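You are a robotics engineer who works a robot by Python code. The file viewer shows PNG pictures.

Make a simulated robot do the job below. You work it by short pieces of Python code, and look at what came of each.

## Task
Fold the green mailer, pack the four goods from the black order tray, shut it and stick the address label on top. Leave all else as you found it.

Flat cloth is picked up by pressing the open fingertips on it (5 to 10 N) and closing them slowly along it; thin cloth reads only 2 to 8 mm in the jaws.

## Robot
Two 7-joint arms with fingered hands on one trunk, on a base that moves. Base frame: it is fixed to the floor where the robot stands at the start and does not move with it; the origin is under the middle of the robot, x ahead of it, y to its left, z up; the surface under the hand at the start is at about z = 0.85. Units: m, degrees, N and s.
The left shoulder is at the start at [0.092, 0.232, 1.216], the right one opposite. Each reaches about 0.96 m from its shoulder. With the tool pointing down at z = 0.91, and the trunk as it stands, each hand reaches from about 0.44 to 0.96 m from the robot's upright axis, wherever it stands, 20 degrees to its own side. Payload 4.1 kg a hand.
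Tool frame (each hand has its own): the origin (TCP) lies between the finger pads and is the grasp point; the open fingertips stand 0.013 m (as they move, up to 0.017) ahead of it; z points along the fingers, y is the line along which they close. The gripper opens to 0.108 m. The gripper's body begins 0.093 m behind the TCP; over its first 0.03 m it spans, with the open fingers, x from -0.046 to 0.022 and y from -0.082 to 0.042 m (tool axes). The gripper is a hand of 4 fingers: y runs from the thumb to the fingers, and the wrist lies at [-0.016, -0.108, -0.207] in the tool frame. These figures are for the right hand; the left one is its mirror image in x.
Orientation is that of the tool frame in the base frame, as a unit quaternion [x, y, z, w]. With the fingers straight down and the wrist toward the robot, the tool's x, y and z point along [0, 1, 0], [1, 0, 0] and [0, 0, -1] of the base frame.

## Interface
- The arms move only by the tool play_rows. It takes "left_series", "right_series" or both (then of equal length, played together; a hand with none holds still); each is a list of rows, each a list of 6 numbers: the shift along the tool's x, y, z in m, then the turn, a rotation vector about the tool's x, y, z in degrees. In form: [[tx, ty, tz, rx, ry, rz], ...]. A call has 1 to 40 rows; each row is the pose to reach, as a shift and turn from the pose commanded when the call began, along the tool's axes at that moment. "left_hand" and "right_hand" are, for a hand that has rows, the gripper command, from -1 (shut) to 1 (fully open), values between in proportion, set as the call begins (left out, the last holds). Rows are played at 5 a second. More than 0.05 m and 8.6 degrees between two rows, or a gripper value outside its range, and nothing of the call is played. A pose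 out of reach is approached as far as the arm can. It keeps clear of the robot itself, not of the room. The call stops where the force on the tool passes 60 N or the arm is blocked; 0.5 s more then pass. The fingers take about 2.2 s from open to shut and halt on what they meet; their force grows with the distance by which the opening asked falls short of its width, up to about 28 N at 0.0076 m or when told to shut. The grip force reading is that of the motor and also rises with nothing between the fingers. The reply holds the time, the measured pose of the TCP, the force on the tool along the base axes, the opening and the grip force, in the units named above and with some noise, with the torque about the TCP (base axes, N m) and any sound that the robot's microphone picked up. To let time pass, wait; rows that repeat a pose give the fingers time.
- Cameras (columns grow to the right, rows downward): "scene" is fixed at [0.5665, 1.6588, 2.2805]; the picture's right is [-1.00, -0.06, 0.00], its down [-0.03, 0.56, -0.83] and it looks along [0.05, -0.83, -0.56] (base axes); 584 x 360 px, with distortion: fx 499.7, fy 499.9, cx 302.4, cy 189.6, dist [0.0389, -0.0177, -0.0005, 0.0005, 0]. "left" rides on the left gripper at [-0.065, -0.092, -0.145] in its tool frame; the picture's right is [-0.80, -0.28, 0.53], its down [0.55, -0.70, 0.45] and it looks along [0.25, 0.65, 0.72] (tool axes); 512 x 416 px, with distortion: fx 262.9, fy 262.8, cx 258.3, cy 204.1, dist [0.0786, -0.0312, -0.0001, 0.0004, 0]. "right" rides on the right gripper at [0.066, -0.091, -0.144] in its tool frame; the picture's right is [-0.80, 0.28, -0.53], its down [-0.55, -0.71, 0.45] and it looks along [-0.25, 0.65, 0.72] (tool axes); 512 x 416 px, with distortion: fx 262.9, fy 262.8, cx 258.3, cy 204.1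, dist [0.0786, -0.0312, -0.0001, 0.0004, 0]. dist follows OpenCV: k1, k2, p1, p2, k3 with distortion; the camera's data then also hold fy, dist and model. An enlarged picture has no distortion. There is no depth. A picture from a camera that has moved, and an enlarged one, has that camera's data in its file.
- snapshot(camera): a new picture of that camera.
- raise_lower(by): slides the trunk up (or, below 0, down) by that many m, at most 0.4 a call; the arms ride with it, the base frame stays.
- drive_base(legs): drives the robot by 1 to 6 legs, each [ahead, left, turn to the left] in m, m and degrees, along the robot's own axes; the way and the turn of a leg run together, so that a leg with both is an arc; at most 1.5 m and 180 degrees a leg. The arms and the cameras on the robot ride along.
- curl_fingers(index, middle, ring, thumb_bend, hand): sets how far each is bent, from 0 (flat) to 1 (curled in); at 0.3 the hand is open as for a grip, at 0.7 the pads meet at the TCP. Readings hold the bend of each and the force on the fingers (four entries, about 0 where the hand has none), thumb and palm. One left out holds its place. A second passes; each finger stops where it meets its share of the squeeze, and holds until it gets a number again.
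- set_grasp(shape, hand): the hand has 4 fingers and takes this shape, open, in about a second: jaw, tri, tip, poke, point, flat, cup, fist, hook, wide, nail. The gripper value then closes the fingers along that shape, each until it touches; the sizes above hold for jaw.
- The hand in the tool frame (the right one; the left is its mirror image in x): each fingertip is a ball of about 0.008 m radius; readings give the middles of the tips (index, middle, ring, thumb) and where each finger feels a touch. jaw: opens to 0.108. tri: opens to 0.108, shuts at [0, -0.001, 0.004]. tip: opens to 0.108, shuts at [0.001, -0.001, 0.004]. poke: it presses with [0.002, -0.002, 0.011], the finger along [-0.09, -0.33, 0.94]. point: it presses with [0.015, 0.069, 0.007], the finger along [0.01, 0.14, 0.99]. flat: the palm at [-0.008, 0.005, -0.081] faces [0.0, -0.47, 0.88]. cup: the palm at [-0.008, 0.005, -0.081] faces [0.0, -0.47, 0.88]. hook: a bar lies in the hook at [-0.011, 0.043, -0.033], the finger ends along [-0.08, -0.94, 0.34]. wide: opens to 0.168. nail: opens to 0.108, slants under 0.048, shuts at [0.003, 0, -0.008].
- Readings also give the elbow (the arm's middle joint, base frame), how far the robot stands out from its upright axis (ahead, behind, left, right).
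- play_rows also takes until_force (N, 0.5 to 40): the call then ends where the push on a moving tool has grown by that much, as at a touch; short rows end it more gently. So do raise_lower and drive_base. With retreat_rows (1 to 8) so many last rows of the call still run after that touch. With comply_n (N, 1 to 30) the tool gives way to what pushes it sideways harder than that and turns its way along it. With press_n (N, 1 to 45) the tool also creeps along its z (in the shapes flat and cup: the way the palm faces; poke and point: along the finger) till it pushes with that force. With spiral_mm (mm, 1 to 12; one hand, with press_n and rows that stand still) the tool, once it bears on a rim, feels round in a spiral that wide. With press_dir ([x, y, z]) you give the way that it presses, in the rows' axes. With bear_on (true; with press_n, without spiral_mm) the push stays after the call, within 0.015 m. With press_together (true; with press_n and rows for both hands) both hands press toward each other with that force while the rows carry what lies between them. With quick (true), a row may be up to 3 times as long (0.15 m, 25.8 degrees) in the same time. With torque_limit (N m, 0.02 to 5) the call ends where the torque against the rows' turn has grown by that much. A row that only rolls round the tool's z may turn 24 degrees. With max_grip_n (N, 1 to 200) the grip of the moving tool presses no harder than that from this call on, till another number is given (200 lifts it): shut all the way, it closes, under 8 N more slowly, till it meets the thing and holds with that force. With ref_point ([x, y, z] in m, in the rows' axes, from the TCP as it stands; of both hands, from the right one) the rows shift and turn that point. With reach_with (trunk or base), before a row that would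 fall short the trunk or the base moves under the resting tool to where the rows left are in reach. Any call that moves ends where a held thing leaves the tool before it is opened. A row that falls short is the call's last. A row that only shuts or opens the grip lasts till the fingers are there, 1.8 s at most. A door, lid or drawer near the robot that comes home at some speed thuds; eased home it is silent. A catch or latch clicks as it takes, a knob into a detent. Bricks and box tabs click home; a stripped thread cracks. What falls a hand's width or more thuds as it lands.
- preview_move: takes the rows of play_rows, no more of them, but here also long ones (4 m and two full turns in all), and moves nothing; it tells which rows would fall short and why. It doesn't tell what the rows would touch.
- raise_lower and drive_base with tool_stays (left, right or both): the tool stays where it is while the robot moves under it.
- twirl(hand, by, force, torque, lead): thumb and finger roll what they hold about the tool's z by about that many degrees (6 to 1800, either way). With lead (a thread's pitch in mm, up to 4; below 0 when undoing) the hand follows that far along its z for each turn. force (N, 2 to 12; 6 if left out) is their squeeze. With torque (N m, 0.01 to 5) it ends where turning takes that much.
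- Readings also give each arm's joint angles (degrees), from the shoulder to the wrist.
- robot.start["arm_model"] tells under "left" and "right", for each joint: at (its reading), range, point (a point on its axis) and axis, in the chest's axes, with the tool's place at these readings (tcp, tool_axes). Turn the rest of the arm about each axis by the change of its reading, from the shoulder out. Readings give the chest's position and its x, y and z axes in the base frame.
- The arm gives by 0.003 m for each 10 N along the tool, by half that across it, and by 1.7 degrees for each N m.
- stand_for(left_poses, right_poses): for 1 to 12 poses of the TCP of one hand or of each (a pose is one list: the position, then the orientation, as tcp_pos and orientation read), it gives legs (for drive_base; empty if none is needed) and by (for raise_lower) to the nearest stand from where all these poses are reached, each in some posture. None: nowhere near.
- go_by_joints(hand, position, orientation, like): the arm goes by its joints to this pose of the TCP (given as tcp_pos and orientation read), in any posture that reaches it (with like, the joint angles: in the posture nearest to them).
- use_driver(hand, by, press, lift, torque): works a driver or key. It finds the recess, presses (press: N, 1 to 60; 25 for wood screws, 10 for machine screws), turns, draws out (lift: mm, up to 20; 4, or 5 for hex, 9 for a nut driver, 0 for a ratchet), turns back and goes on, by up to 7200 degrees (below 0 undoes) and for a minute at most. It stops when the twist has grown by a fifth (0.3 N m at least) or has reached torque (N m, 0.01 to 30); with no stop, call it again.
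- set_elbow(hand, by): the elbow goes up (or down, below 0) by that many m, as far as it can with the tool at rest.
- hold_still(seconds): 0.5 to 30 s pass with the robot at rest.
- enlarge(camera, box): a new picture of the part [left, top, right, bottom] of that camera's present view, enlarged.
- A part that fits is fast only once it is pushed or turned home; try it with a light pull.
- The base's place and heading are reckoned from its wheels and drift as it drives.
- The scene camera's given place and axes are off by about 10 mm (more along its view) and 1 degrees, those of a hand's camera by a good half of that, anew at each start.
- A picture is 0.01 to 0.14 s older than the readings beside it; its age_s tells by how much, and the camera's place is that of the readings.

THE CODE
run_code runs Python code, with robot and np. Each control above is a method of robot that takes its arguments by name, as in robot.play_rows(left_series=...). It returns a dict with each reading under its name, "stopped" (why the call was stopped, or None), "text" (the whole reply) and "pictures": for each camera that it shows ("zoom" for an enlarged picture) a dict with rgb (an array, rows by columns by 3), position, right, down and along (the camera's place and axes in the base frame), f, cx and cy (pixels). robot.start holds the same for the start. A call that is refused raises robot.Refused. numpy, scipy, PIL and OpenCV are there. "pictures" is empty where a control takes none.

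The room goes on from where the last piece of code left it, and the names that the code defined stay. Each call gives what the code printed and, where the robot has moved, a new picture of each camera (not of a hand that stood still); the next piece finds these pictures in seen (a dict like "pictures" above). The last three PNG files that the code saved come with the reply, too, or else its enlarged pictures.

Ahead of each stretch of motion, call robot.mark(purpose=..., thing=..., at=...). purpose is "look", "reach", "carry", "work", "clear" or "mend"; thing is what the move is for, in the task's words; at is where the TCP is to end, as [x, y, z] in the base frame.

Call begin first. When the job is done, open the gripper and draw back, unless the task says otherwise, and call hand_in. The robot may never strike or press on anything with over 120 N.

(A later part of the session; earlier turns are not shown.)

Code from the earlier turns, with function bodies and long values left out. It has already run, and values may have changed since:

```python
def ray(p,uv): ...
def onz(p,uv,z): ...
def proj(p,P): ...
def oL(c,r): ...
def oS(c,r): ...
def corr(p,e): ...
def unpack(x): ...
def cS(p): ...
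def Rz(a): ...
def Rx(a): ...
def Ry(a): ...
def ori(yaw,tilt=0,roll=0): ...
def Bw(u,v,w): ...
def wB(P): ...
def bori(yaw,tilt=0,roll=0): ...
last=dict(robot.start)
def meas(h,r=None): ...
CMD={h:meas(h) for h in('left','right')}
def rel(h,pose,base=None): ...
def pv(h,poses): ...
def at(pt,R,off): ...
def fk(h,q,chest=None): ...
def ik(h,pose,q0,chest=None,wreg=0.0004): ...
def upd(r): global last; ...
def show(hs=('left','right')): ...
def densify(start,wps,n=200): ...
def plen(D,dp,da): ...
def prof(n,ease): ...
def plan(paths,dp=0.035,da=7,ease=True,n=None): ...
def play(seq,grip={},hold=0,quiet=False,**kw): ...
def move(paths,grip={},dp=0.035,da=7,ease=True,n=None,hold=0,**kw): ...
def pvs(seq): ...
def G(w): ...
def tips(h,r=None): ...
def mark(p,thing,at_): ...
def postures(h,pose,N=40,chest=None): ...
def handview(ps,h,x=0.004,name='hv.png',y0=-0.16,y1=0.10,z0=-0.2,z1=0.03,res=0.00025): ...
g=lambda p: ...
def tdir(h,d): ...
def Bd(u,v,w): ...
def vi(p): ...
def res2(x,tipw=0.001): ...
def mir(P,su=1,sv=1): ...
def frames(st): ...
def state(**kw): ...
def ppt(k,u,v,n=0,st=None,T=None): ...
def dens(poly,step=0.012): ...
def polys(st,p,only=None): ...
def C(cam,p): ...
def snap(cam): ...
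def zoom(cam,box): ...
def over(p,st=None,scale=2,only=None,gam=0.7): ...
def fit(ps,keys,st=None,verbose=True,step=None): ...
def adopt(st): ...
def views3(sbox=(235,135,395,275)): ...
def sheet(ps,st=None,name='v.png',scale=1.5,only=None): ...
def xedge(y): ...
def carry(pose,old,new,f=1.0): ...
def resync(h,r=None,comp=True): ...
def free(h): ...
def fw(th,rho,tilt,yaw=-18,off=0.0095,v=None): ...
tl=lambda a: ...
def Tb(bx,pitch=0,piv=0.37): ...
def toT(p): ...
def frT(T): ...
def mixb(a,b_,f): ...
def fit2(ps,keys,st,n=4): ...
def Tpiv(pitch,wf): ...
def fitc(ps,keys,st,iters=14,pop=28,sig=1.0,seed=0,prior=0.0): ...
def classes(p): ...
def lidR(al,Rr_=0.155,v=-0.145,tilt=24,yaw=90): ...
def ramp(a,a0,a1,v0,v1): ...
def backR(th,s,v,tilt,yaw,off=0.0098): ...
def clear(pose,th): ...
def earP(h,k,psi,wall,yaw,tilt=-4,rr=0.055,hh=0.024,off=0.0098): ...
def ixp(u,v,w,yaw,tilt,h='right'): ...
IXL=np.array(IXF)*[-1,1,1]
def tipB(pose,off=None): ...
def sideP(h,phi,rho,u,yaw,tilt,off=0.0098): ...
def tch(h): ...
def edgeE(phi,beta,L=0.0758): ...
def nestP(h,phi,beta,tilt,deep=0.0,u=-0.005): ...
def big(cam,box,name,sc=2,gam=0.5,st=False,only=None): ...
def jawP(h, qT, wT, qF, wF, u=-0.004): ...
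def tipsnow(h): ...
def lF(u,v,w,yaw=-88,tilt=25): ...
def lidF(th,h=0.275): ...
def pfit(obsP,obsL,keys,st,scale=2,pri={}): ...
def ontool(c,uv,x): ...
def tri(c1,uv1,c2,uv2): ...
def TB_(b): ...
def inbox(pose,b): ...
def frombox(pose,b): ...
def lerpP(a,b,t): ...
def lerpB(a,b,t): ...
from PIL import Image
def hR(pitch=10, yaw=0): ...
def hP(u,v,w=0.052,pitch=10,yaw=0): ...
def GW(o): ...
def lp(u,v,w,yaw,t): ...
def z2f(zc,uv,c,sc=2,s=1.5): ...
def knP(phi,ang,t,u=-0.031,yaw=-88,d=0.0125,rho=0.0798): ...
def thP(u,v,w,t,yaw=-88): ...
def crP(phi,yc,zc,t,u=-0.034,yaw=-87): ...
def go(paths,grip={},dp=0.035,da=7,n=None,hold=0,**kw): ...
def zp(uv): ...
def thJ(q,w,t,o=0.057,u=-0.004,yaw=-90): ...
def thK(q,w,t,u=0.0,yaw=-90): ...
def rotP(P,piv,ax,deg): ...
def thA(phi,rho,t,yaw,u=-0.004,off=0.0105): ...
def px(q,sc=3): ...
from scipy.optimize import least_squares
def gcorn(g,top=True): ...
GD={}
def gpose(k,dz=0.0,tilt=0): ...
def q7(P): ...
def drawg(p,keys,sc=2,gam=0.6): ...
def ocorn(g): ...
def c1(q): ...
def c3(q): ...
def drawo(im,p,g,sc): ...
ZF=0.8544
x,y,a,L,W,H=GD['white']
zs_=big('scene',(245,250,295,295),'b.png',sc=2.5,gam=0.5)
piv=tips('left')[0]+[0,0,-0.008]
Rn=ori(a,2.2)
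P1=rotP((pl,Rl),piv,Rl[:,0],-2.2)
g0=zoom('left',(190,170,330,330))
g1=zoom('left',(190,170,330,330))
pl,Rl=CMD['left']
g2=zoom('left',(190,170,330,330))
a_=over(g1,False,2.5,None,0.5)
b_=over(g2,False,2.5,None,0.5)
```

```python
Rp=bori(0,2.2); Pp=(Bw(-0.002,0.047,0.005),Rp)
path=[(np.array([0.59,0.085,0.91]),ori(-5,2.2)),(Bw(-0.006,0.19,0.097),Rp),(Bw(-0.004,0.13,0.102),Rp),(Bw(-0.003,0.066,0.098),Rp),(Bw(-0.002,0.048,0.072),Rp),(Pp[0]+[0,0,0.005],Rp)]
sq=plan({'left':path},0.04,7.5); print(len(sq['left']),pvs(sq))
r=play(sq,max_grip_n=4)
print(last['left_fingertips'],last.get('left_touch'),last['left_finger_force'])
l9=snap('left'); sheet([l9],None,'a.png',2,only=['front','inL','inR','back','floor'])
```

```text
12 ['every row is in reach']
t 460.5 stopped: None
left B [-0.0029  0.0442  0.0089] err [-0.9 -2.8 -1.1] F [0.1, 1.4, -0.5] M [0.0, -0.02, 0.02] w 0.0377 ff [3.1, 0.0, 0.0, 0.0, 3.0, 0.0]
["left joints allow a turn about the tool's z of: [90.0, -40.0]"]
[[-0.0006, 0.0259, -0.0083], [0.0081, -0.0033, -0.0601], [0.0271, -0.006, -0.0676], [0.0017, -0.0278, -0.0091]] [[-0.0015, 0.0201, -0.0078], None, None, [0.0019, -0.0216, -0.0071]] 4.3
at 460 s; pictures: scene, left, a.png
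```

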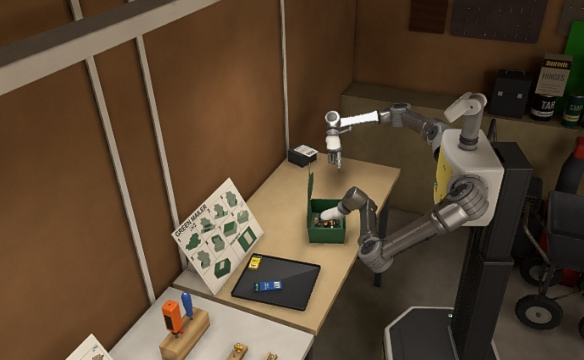

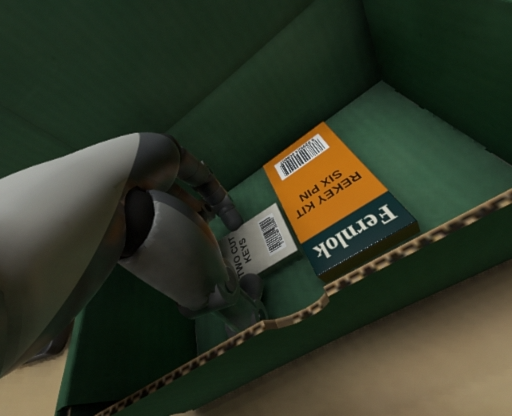

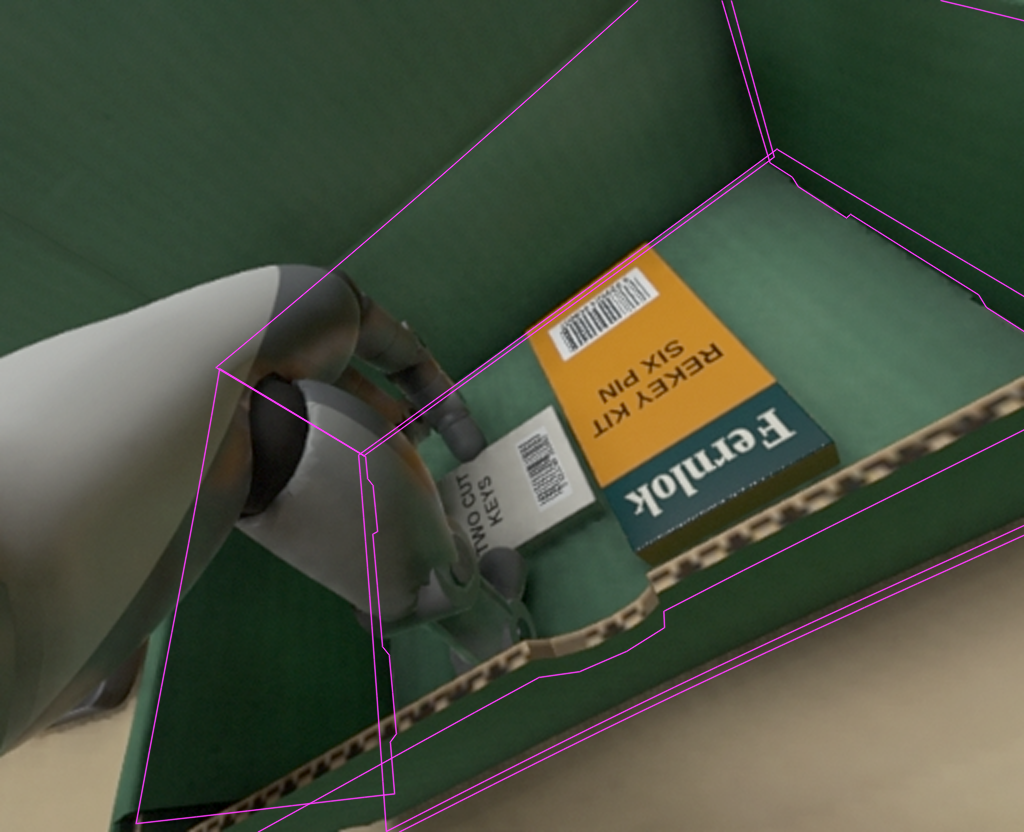

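```python
tp=[(403,657),(953,604),(972,764),(409,816)]; bt={3:(413,851),2:(973,796)}
def res(g):
    r=[(proj(zs_,gcorn(g))-px(tp,2.5)).ravel()]
    for i,q in bt.items(): r.append((proj(zs_,gcorn(g,False)[i])-px([q],2.5)).ravel())
    return np.concatenate(r)
s=least_squares(res,GD['blue']+[-0.05,0,0,0,0,0],x_scale=[.01,.01,5,.01,.01,.01]); GD['blue']=s.x; print(s.x.round(4),np.abs(s.fun).max())
x,y,a,L,W,H=GD['blue']
Rb=ori(a-90,2.2); Pbh=(np.array([x,y-0.002,ZF+0.03]),Rb)
pl,Rl=CMD['left']
r=play({'left':[(pl+[0,0.002,-0.0035],Rl)]})
pl,Rl=CMD['left']
seqL=[(pl+[0,0,dz],Rl) for dz in (0.0,0.0,0.003)]
sv=dict(CMD); CMD['left']=seqL[-1]
seqL+=plan({'left':[(Bw(-0.004,0.049,0.075),Rl),(Bw(-0.006,0.075,0.10),Rl),(Bw(-0.006,0.19,0.102),bori(-8)),(np.array([0.62,0.11,0.935]),ori(-30,2)),(Pbh[0]+[-0.03,-0.015,0.015],ori(a-83,2.2)),Pbh]},0.04,7.5)['left']
CMD['left']=sv['left']
chk=pvs({'left':seqL+[(Pbh[0]-[0,0,0.032],Rb)]}); print(len(seqL),chk)
if chk==['every row is in reach']:
    mark('reach','blue security strike in the order tray',Pbh[0])
    r=play({'left':seqL},{'left':G(0.048)})
    print(last['left_fingertips'],last['left_grip_width'])
    l10=snap('left'); Image.fromarray(drawg(l10,['blue','yellow'],3)).save('a.png')
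    big('scene',(295,185,360,250),'b.png',sc=2,gam=0.5);
```

```text
[0.796  0.2295 9.4693 0.1099 0.0443 0.0091] 0.3960467141523907
t 461.2 stopped: None
left B [-0.0019  0.0483  0.006 ] err [ 0.1 -0.7 -0.5] F [0.1, 0.3, 0.7] M [0.0, 0.01, 0.03] w 0.0384 ff [3.1, 0.0, 0.0, 0.0, 3.1, 0.1]
["left joints allow a turn about the tool's z of: [90.0, -40.0]"]
20 ['left hand would fall short: row 20, 21 (row 20: the arm is stretched; short by 0.006 m and 1.0 degrees; the last pose is in reach with the trunk moved by -0.1 m; with reach_with the robot looks for a place from which the rows are in reach)']
at 461 s; pictures: scene, left
```

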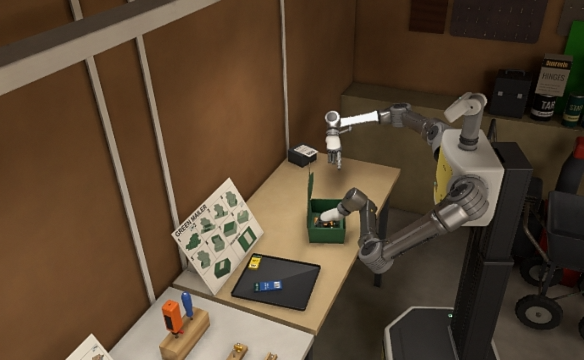

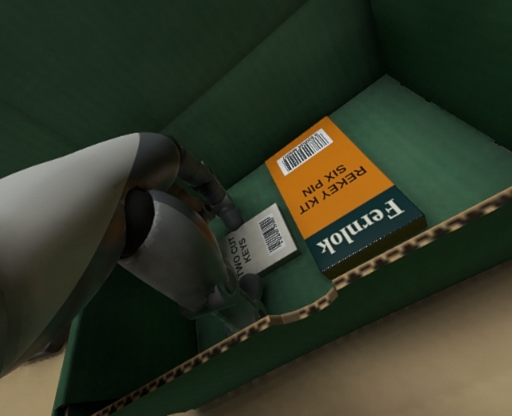

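```python
Phi=(Pbh[0]+[0,0,0.08],Rb)
seqL=[(pl+[0,0,dz],Rl) for dz in (-0.001,-0.001,0.002)]
sv=dict(CMD); CMD['left']=seqL[-1]
seqL+=plan({'left':[(Bw(-0.004,0.049,0.075),Rl),(Bw(-0.006,0.075,0.10),Rl),(Bw(-0.006,0.19,0.108),bori(-8)),(np.array([0.62,0.11,0.962]),ori(-30,2)),Phi]},0.04,7.5)['left']
CMD['left']=sv['left']
chk=pvs({'left':seqL+[(Phi[0]-[0,0,0.032],Rb)]}); print(len(seqL),chk)
if chk==['every row is in reach']:
    mark('reach','blue security strike in the order tray',Pbh[0])
    r=play({'left':seqL},{'left':G(0.048)})
    if not r['stopped']:
        r=upd(robot.raise_lower(by=-0.08)); print(r['stopped'])
        for h in ('left','right'): CMD[h]=(CMD[h][0]-[0,0,0.08],CMD[h][1])
        show()
    print(last['left_fingertips'],last['left_grip_width'])
    l10=snap('left'); Image.fromarray(drawg(l10,['blue','yellow'],3)).save('a.png')
    big('scene',(295,185,360,250),'b.png',sc=2,gam=0.5);
```

```text
20 ['every row is in reach']
t 465.7 stopped: None
left B [0.2299 0.3935 0.1126] err [-1.1045  0.9813 -2.3   ] F [0.1, -0.5, 0.2] M [-0.02, 0.04, -0.01] w 0.048 ff [0.1, 0.0, 0.0, 0.0, 0.0, 0.1]
["left joints allow a turn about the tool's z of: [0.0, -180.0]"]
None
left B [0.2298 0.3954 0.0333] err [-1.2045  2.8813 -1.6   ] F [0.7, 0.5, 0.2] M [0.0, -0.01, 0.02] w 0.048 ff [0.1, 0.1, 0.0, 0.0, 0.1, 0.0]
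right B [-0.0405 -0.2511  0.0901] err [-1.6 -1.9 -0. ] F [0.2, -0.2, -0.2] M [0.03, -0.01, 0.02] w 0.0352 ff [0.0, 0.0, 0.0, 0.0, 0.0, 0.0]
[[-0.0001, 0.0314, -0.0084], [0.0095, -0.0037, -0.0511], [0.0267, -0.0064, -0.0598], [0.0023, -0.031, -0.009]] 0.048
at 467 s; pictures: scene, right, left, a.png, b.png
```

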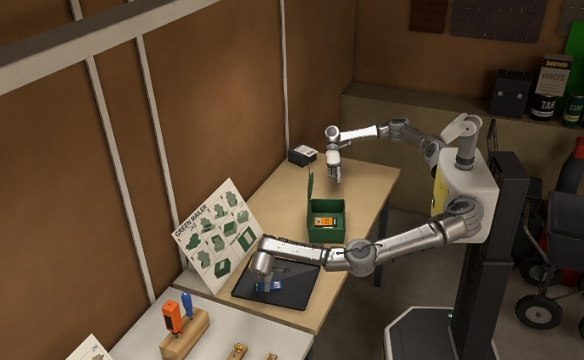

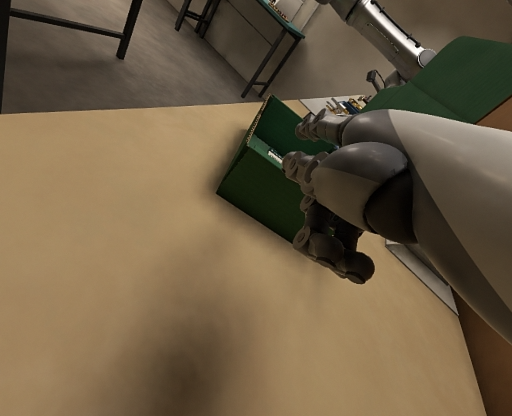

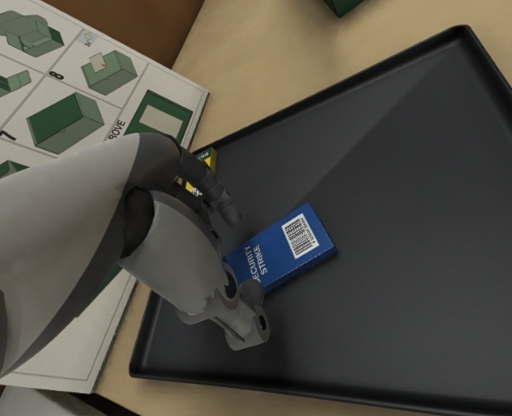

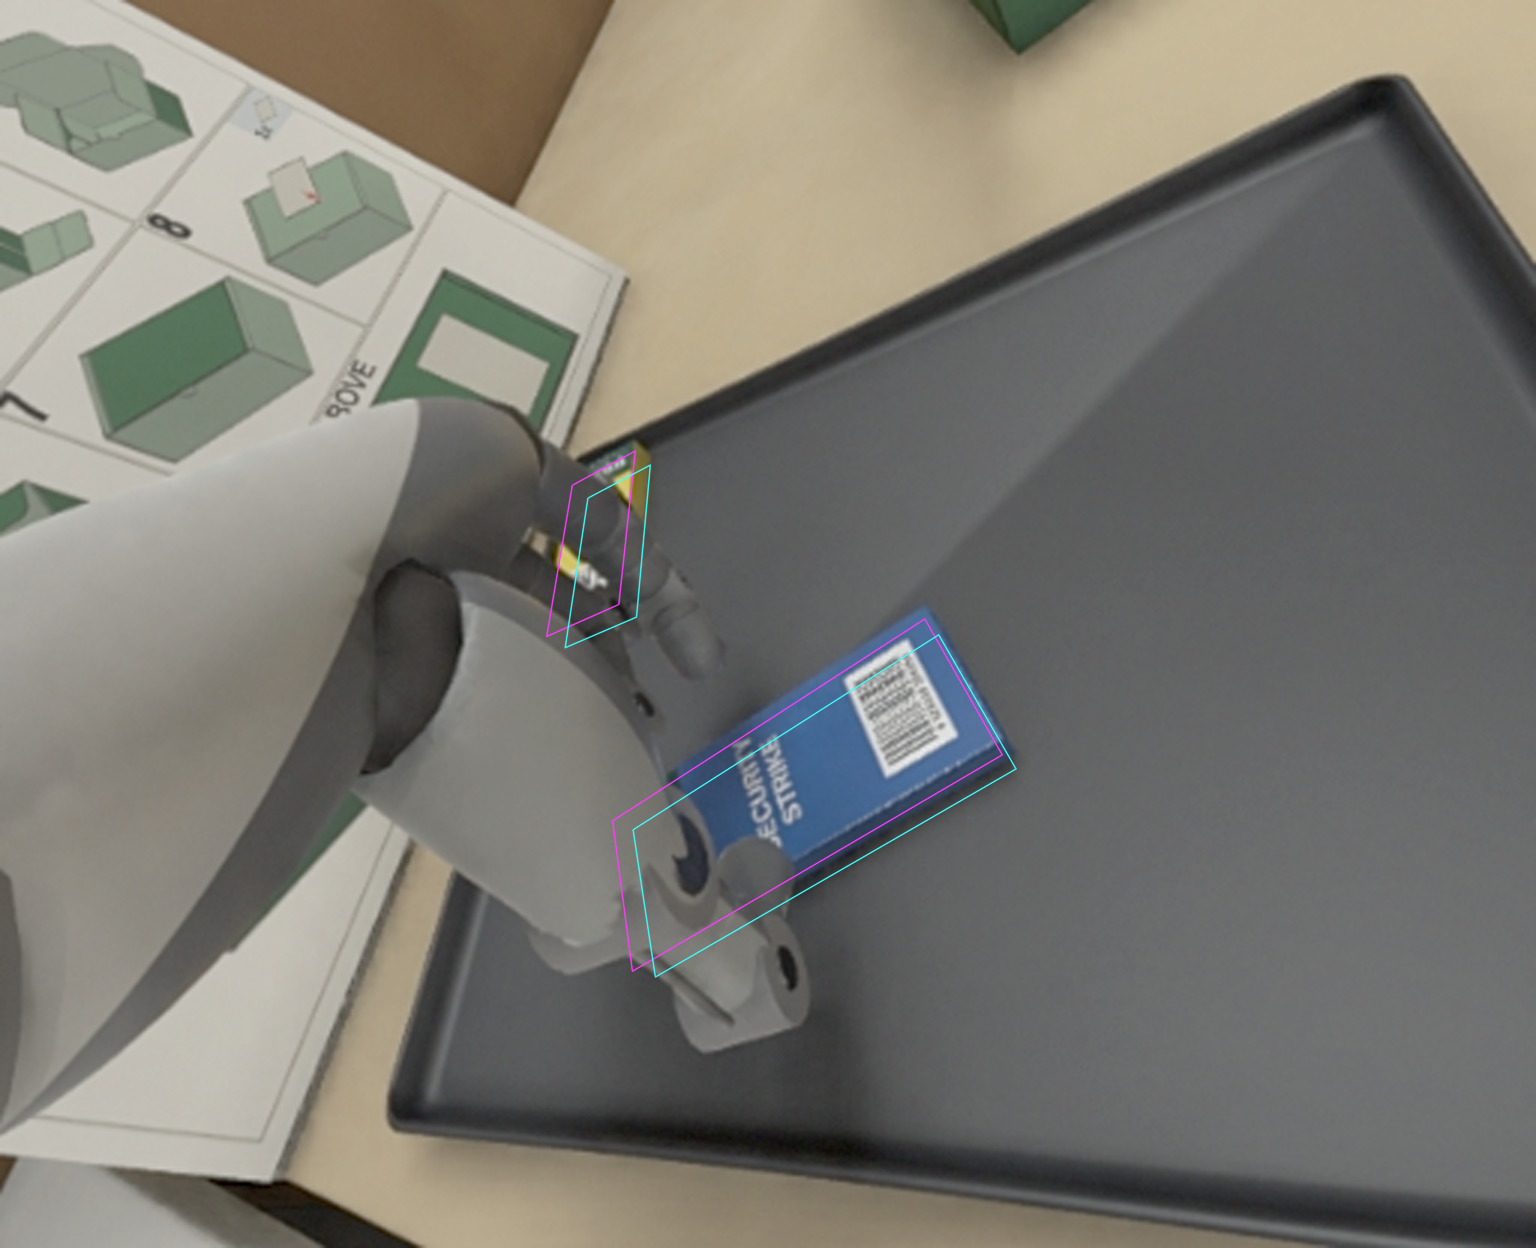

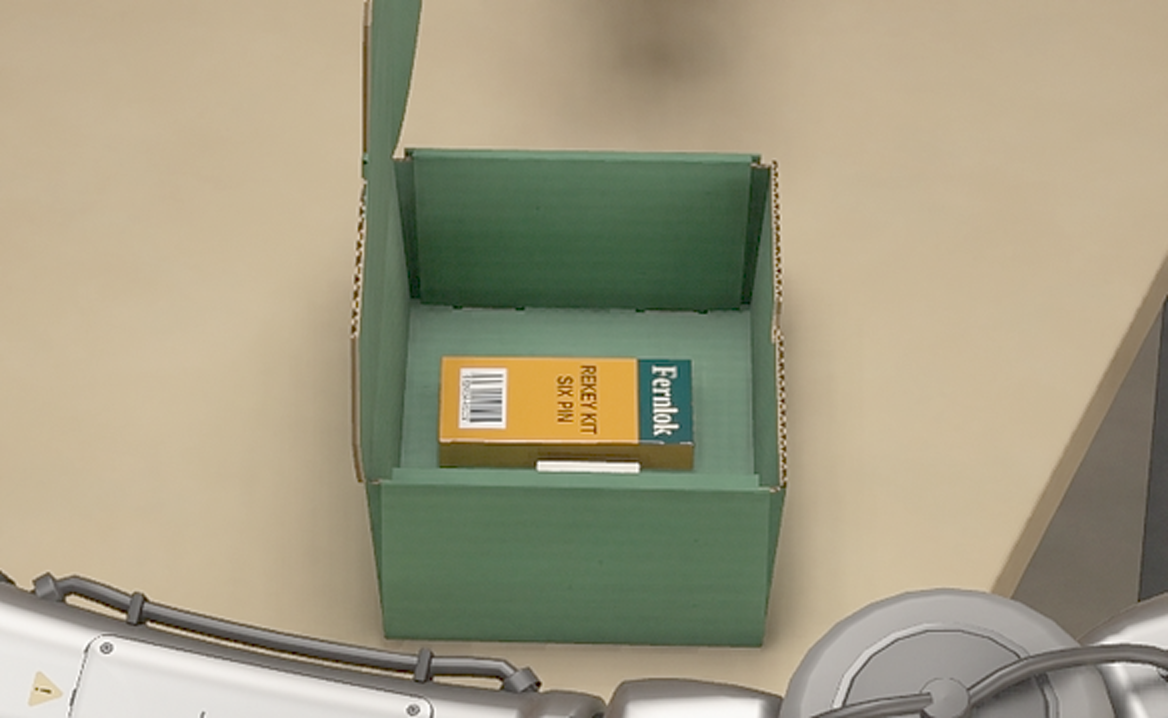

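```python
gz=zoom('left',(190,170,330,330)); pm,Rm=meas('left')
def intool(p,uv,zt_,pose):
    d=ray(p,uv)@pose[1]; o=(np.asarray(p['position'])-pose[0])@pose[1]
    return o+d*((zt_-o[2])/d[:,2])[:,None]
print('white gauge',intool(gz,px([(1534-973,162),(1641-973,395),(1375-973,268),(1440-973,513)],1.9),-0.008,(pm,Rm)).round(4))
gb=zoom('left',(210,185,350,305)); Image.fromarray(over(gb,False,3,None,0.4)).save('a.png'); print(pm)
```

```text
white gauge [[-0.038   0.0204 -0.008 ]
 [-0.0377 -0.021  -0.008 ]
 [-0.0085  0.0207 -0.008 ]
 [-0.0063 -0.0204 -0.008 ]]
[0.7948 0.2304 0.8828]
at 467 s; pictures: a.png
```

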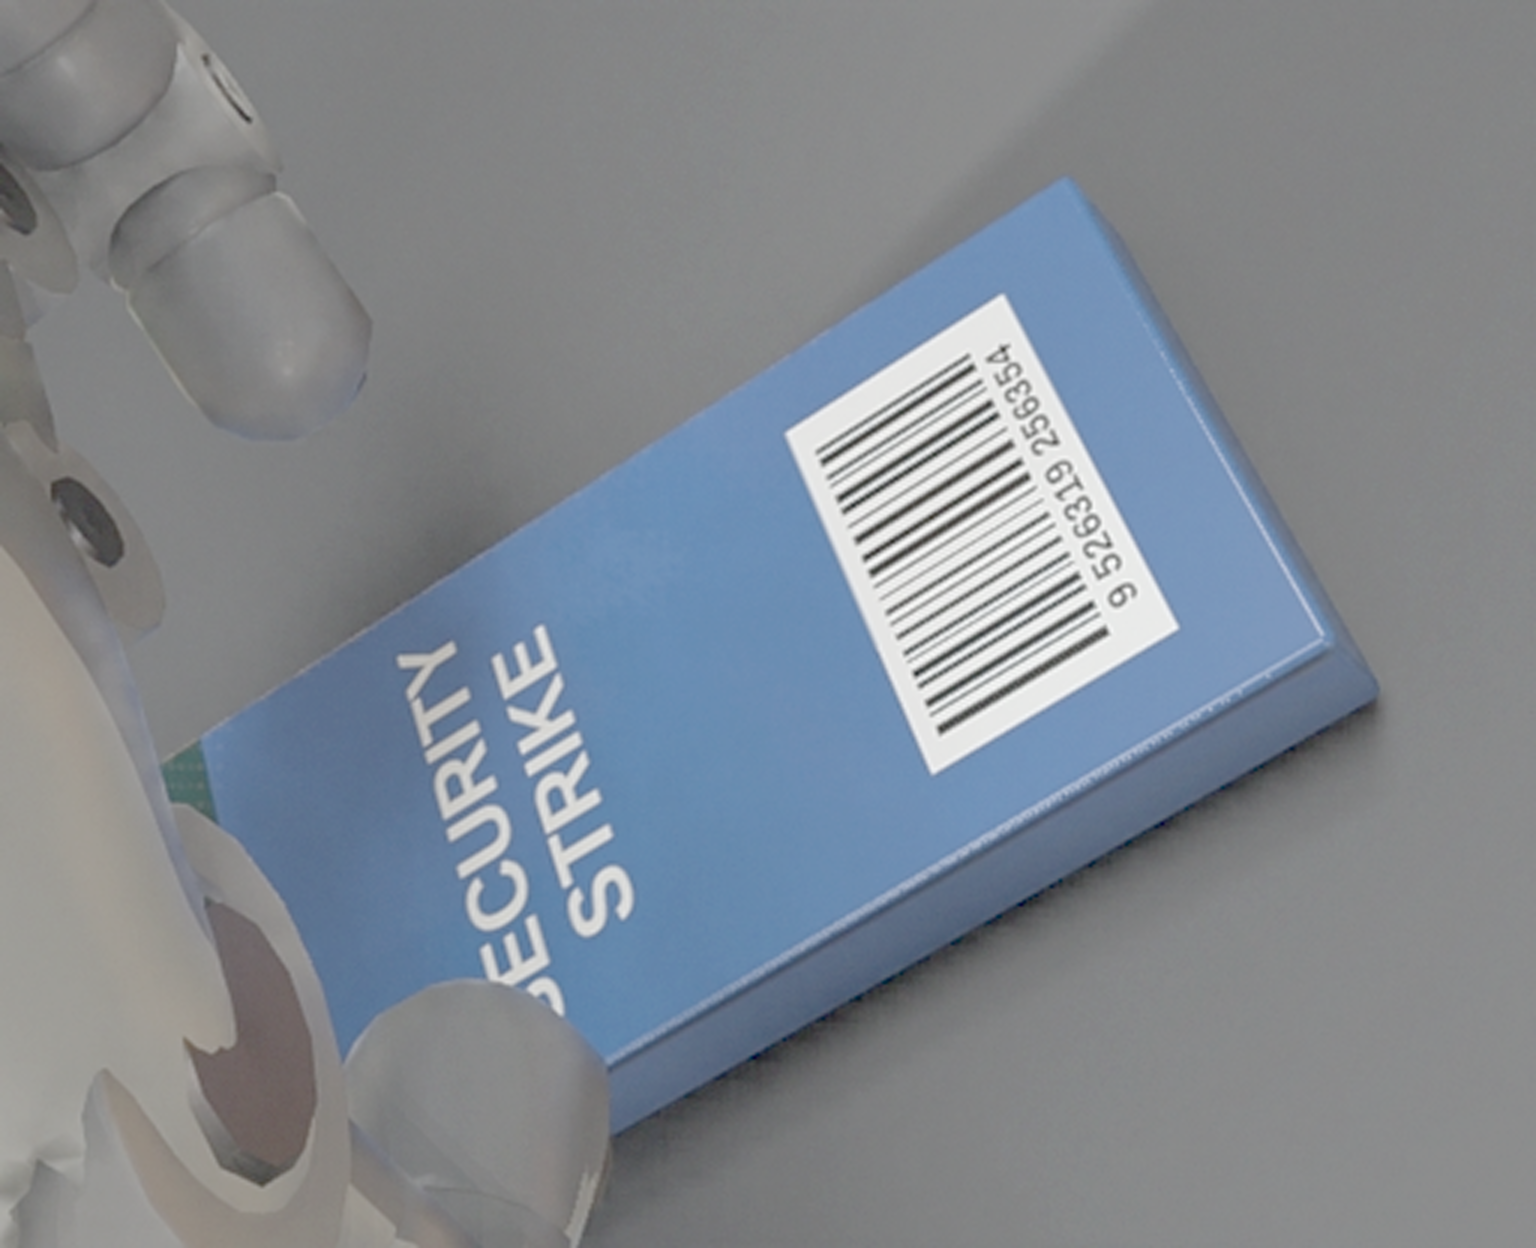

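```python
uv=px([(1068,175),(1331,641),(203,734),(610,1068)],3)
for ztop in (0.8625,0.8645,0.866):
    Q=onz(gb,uv,ztop); T=(Q-pm)@Rm; print(ztop,T.round(4).tolist(),'W',np.linalg.norm(Q[0]-Q[1]).round(4))
Q=onz(gb,uv,0.8642); ax=(Q[2]-Q[0])/np.linalg.norm(Q[2]-Q[0])+(Q[3]-Q[1])/np.linalg.norm(Q[3]-Q[1]); ax/=np.linalg.norm(ax)
cb=(Q[0]+Q[1])/2+ax*0.055; ab=np.degrees(np.arctan2(ax[1],ax[0])); print(cb,ab)
Rb=ori(ab-90,2.2)
CMD['left']=(pm,CMD['left'][1])
pg=at([cb[0],cb[1],ZF+0.009],Rb,[0.000,0.0007,-0.008])[0]; print(pg)
mark('reach','blue security strike in the order tray',pg)
r=move({'left':[(pg+[0,0,0.013],Rb)]},dp=0.012)
r=play({'left':[(pg+[0,0,d],Rb) for d in (0.009,0.005,0.002,0.0,-0.002,-0.004)]},until_force=2.5)
print(last['left_fingertips'],last.get('left_touch')); print(tips('left').round(4))
big('left',(190,170,330,330),'a.png',sc=2,gam=0.45);
```

```text
0.8625 [[-0.0559, 0.0263, 0.0216], [-0.0555, -0.0186, 0.0196], [0.0306, 0.0268, 0.0214], [0.0037, -0.0188, 0.0195]] W 0.0449
0.8645 [[-0.0561, 0.0248, 0.0195], [-0.0557, -0.0196, 0.0175], [0.0293, 0.0253, 0.0194], [0.0027, -0.0198, 0.0174]] W 0.0444
0.866 [[-0.0562, 0.0236, 0.018], [-0.0559, -0.0203, 0.016], [0.0284, 0.0242, 0.0178], [0.002, -0.0205, 0.0159]] W 0.044
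[0.7945 0.2266 0.8642] 9.549539452247629
[0.7945 0.227  0.8554]
t 468.9 stopped: None
left B [0.228  0.3912 0.0183] err [-1.4778 -0.8107 -0.579 ] F [0.3, -0.7, 0.5] M [-0.01, -0.02, -0.02] w 0.048 ff [0.0, 0.1, 0.1, 0.1, 0.0, 0.1]
["left joints allow a turn about the tool's z of: [0.0, -180.0]"]
t 470.7 stopped: stopped in row 6 (left hand): the force on the tool changed by as much as was asked; the commanded pose now lies on the row's line, as far along as the tool got
left B [0.228  0.3914 0.0061] err [ 0.275 -0.275  0.75 ] F [1.1, -1.1, 1.5] M [0.03, -0.01, 0.05] w 0.0484 ff [0.1, 0.0, 0.0, 0.0, 2.1, 0.0]
["left joints allow a turn about the tool's z of: [0.0, -180.0]", "stopped in row 6 (left hand): the force on the tool changed by as much as was asked; the commanded pose now lies on the row's line, as far along as the tool got"]
[[-0.0001, 0.0314, -0.0084], [0.0095, -0.0037, -0.0511], [0.0267, -0.0064, -0.0598], [0.0023, -0.031, -0.009]] [None, None, None, [-0.0029, -0.0293, 0.0011]]
[[0.7981 0.1958 0.8654]
 [0.8015 0.2339 0.9065]
 [0.8179 0.2398 0.915 ]
 [0.79   0.2577 0.8632]]
at 471 s; pictures: scene, left, a.png
```

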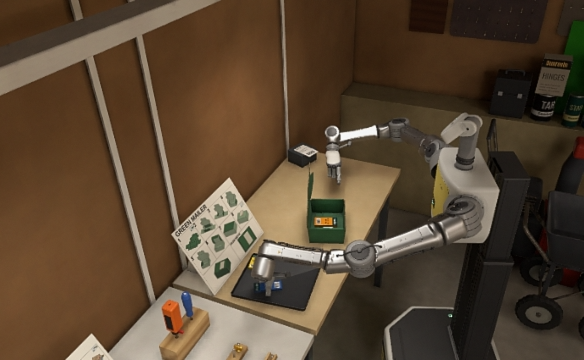

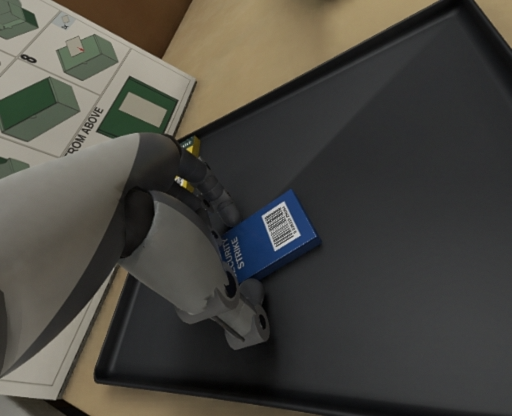

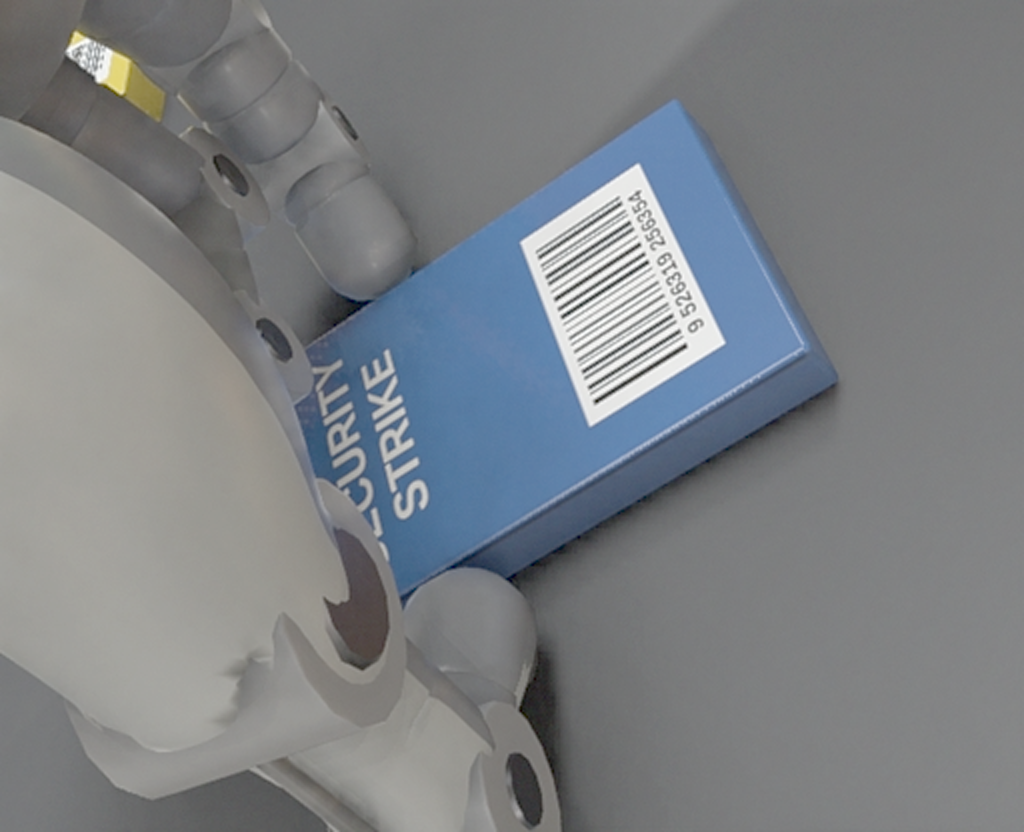

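```python
pl,Rl=CMD['left']; piv=tips('left')[3]+[0,0,-0.010]
P1=rotP((pl,Rl),piv,Rl[:,0],3.2); P1=(P1[0]+Rl[:,0]*0.0012,P1[1]); print(P1[0]-pl)
r=play({'left':[P1]}); print(last.get('left_touch'))
r=play({'left':[P1]},{'left':-1},hold=6,max_grip_n=5,press_n=4)
print(last['left_fingertips'],last.get('left_touch'),last['left_finger_force']); print(tips('left').round(4))
g0=zoom('left',(190,170,340,330))
pl,Rl=CMD['left']
mark('carry','blue security strike into the mailer',Bw(0,-0.025,0.02))
r=play({'left':[(pl+[0,0,d],Rl) for d in (0.003,0.008,0.014)]})
print(last['left_fingertips'],last.get('left_touch'),last['left_finger_force']); print(tips('left').round(4))
g1=zoom('left',(190,170,340,330))
Image.fromarray(np.hstack([over(g0,False,1.9,None,0.5),over(g1,False,1.9,None,0.5)])).save('a.png')
```

```text
[ 0.0012  0.0002 -0.0017]
t 471.3 stopped: None
left B [0.2296 0.3913 0.0061] err [ 0.6878 -0.5339  2.4878] F [-1.4, -0.7, 2.6] M [-0.12, 0.02, 0.0] w 0.0481 ff [3.0, 0.1, 0.1, 0.0, 0.1, 0.0]
["left joints allow a turn about the tool's z of: [0.0, -170.0]"]
[[-0.0037, 0.029, 0.0014], None, None, None]
t 472.8 stopped: None
left B [0.2296 0.3908 0.0043] err [ 0.15  -0.025  1.5  ] F [0.6, -0.1, 3.0] M [-0.09, 0.0, 0.0] w 0.0422 ff [7.4, 0.0, 0.0, 0.0, 4.3, 0.1]
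["left joints allow a turn about the tool's z of: [0.0, -170.0]"]
[[-0.0013, 0.0278, -0.0079], [0.0095, -0.0048, -0.0599], [0.0271, -0.0056, -0.0685], [0.0008, -0.03, -0.0095]] [[-0.0016, 0.024, -0.005], None, None, [0.0005, -0.0228, -0.0092]] 4.6
[[0.798  0.1981 0.8614]
 [0.8031 0.2315 0.9138]
 [0.8203 0.2352 0.9224]
 [0.7904 0.2554 0.8636]]
t 473.8 stopped: None
left B [0.2298 0.3923 0.0167] err [ 0.35   1.475 -0.1  ] F [0.4, -0.3, -1.1] M [-0.03, 0.02, 0.0] w 0.0422 ff [4.0, 0.1, 0.0, 0.0, 3.9, 0.0]
["left joints allow a turn about the tool's z of: [0.0, -170.0]"]
[[-0.0013, 0.0278, -0.0079], [0.0092, -0.0034, -0.0621], [0.0267, -0.0061, -0.0684], [0.0006, -0.0308, -0.0096]] [[-0.0008, 0.0225, -0.0085], None, None, [0.0011, -0.0233, -0.0091]] 4.9
[[0.7983 0.1996 0.8737]
 [0.8035 0.2314 0.9283]
 [0.8203 0.2369 0.9347]
 [0.7902 0.2576 0.8762]]
at 474 s; pictures: scene, left, a.png
```

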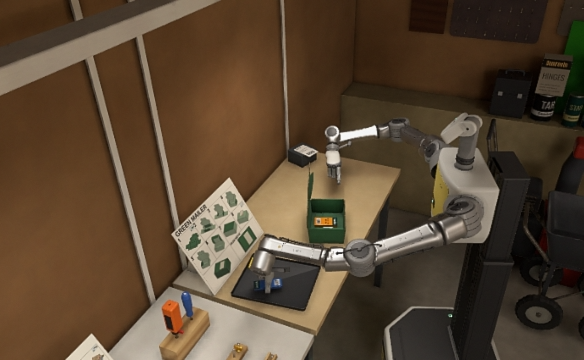

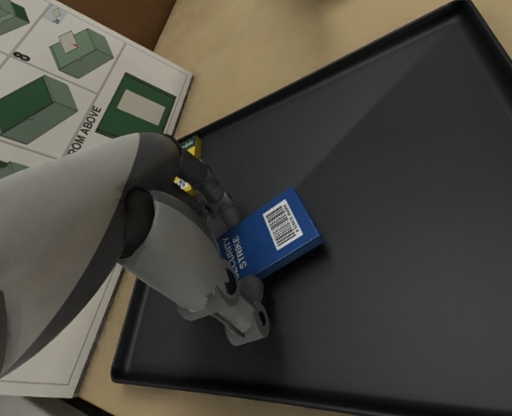

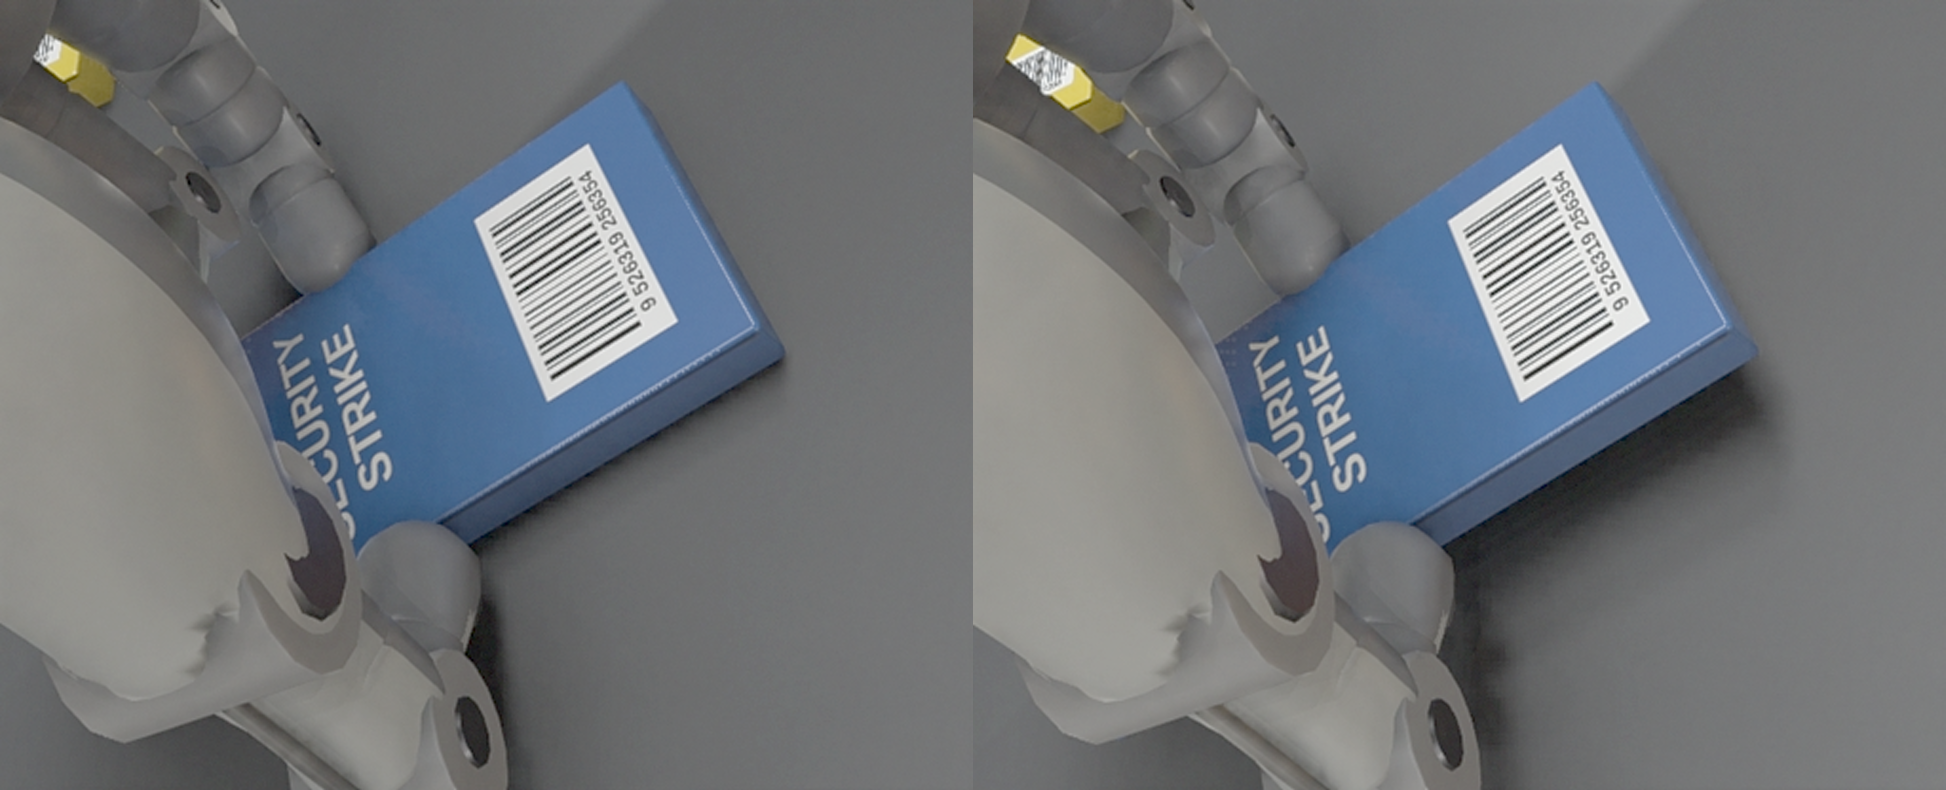

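```python
Rp=bori(-90,-1.0); Pp=(Bw(0.002,-0.025,0.017),Rp)
path=[(np.array([0.76,0.215,0.879]),ori(-81,-1)),(np.array([0.66,0.16,0.893]),ori(-84,-1)),(np.array([0.575,0.07,0.935]),ori(-89,-1)),(Bw(-0.002,0.17,0.102),Rp),(Bw(0,0.11,0.105),Rp),(Bw(0.001,0.02,0.098),Rp),(Bw(0.002,-0.022,0.075),Rp),(Pp[0]+[0,0,0.006],Rp)]
sq=plan({'left':path},0.038,7.5); print(len(sq['left']),pvs(sq))
r=play(sq)
print(last['left_fingertips'],last.get('left_touch'),last['left_finger_force'])
if not r['stopped']:
    r=play({'left':[(Pp[0]+[0,0,d],Rp) for d in (0.002,-0.001,-0.003)]},until_force=2.0)
l9=snap('left'); sheet([l9],None,'a.png',2,only=['front','inL','inR','back','floor'])
```

```text
18 ['every row is in reach']
t 478.5 stopped: None
left B [ 0.0026 -0.0236  0.023 ] err [0.6 1.4 0. ] F [-0.3, 0.1, -1.7] M [0.02, 0.01, 0.0] w 0.0421 ff [3.9, 0.1, 0.0, 0.1, 3.9, 0.0]
["left joints allow a turn about the tool's z of: [70.0, -180.0]"]
[[-0.0013, 0.0278, -0.0079], [0.0092, -0.0034, -0.0621], [0.0267, -0.0061, -0.0684], [0.0006, -0.0308, -0.0096]] [[-0.0013, 0.022, -0.0078], None, None, [0.0014, -0.0226, -0.0091]] 5.7
t 479.7 stopped: stopped in row 3 (left hand): the force on the tool changed by as much as was asked; the commanded pose now lies on the row's line, as far along as the tool got
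left B [ 0.0036 -0.025   0.0189] err [-0.025  0.075 -1.   ] F [-0.1, 0.3, -2.0] M [0.0, -0.03, 0.02] w 0.0422 ff [3.9, 0.1, 0.1, 0.0, 3.8, 0.0]
["left joints allow a turn about the tool's z of: [70.0, -180.0]", "stopped in row 3 (left hand): the force on the tool changed by as much as was asked; the commanded pose now lies on the row's line, as far along as the tool got"]
at 480 s; pictures: scene, left, a.png
```

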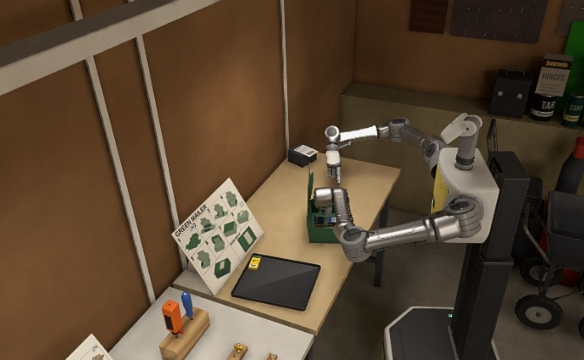

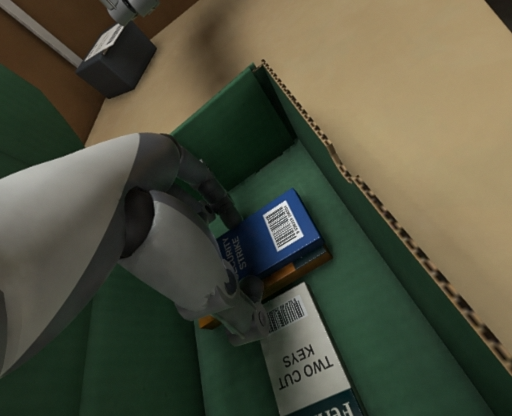

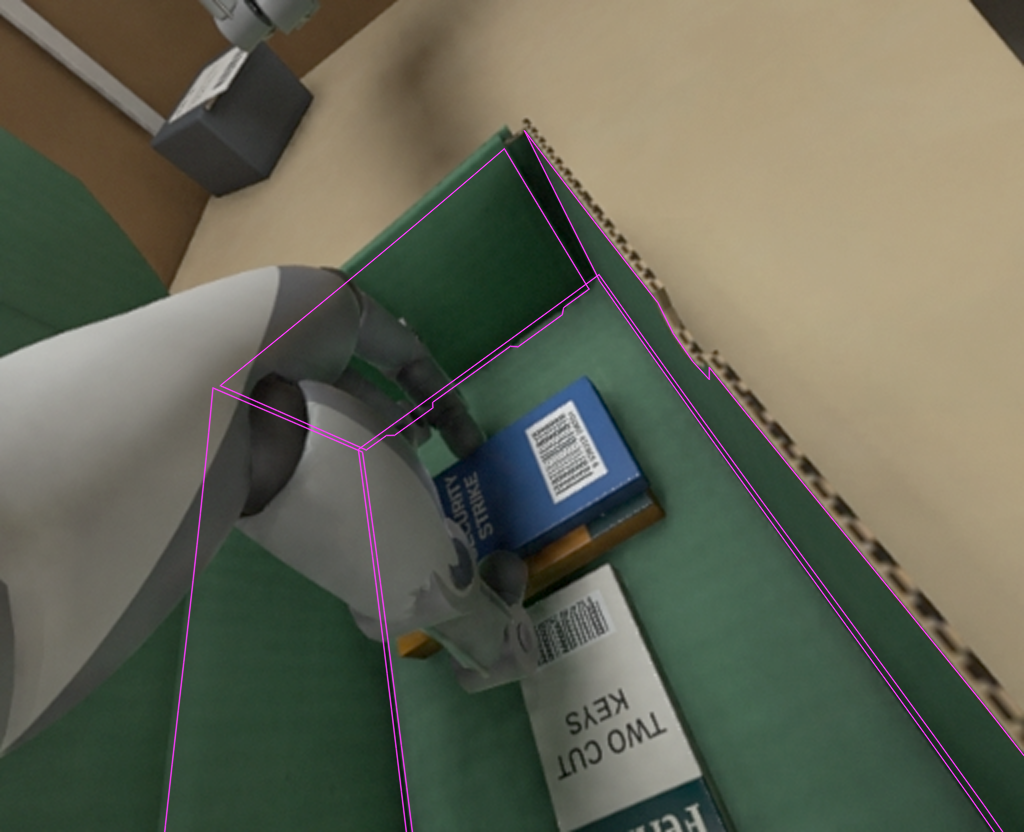

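```python
print(IXL)
pl,Rl=CMD['left']
x,y,a,L,W,H=GD['yellow']; y-=0.002
Ry_=ori(a-8,-18); Pyh=at([x,y,ZF+0.0095+0.03],Ry_,IXL)
seqL=[(pl+[0,0,dz],Rl) for dz in (-0.001,-0.001,0.002)]
sv=dict(CMD); CMD['left']=seqL[-1]
seqL+=plan({'left':[(Bw(0.002,-0.02,0.075),Rl),(Bw(0,0.025,0.10),Rl),(Bw(-0.002,0.17,0.104),bori(-84)),(np.array([0.61,0.095,0.935]),ori(-55,-5)),Pyh]},0.04,7.5)['left']
CMD['left']=sv['left']
chk=pvs({'left':seqL+[(Pyh[0]-[0,0,0.026],Ry_)]}); print(len(seqL),chk,Pyh[0])
if chk==['every row is in reach']:
    mark('reach','yellow through bolts in the order tray',Pyh[0])
    r=play({'left':seqL},{'left':G(0.048)})
    if not r['stopped']:
        r=upd(robot.curl_fingers(index=0.0,hand='left')); print(r['stopped'])
    print(last['left_fingertips'],last['left_bend']); print(tips('left').round(4))
    l10=snap('left'); Image.fromarray(drawg(l10,['yellow'],3)).save('a.png')
    big('scene',(295,185,360,250),'b.png',sc=2,gam=0.5);
```

```text
[-0.0123  0.1006 -0.0213]
21 ['every row is in reach'] [0.7686 0.1281 0.9047]
t 484.4 stopped: None
left B [0.2021 0.2932 0.0565] err [-1.4717  0.0725  1.2704] F [0.2, 0.4, -1.0] M [-0.04, 0.04, 0.0] w 0.0482 ff [0.0, 0.0, 0.1, 0.1, 0.0, 0.0]
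["left joints allow a turn about the tool's z of: [50.0, -80.0]"]
None
[[-0.0043, 0.0414, -0.0059], [0.0095, -0.0035, -0.0505], [0.0262, -0.0069, -0.06], [0.0021, -0.0322, -0.0093]] [0.49, 0.93, 0.95, 0.33]
[[0.8059 0.1131 0.8985]
 [0.7817 0.1336 0.9549]
 [0.7858 0.1497 0.9651]
 [0.7411 0.137  0.9247]]
at 486 s; pictures: scene, left, a.png, b.png
```

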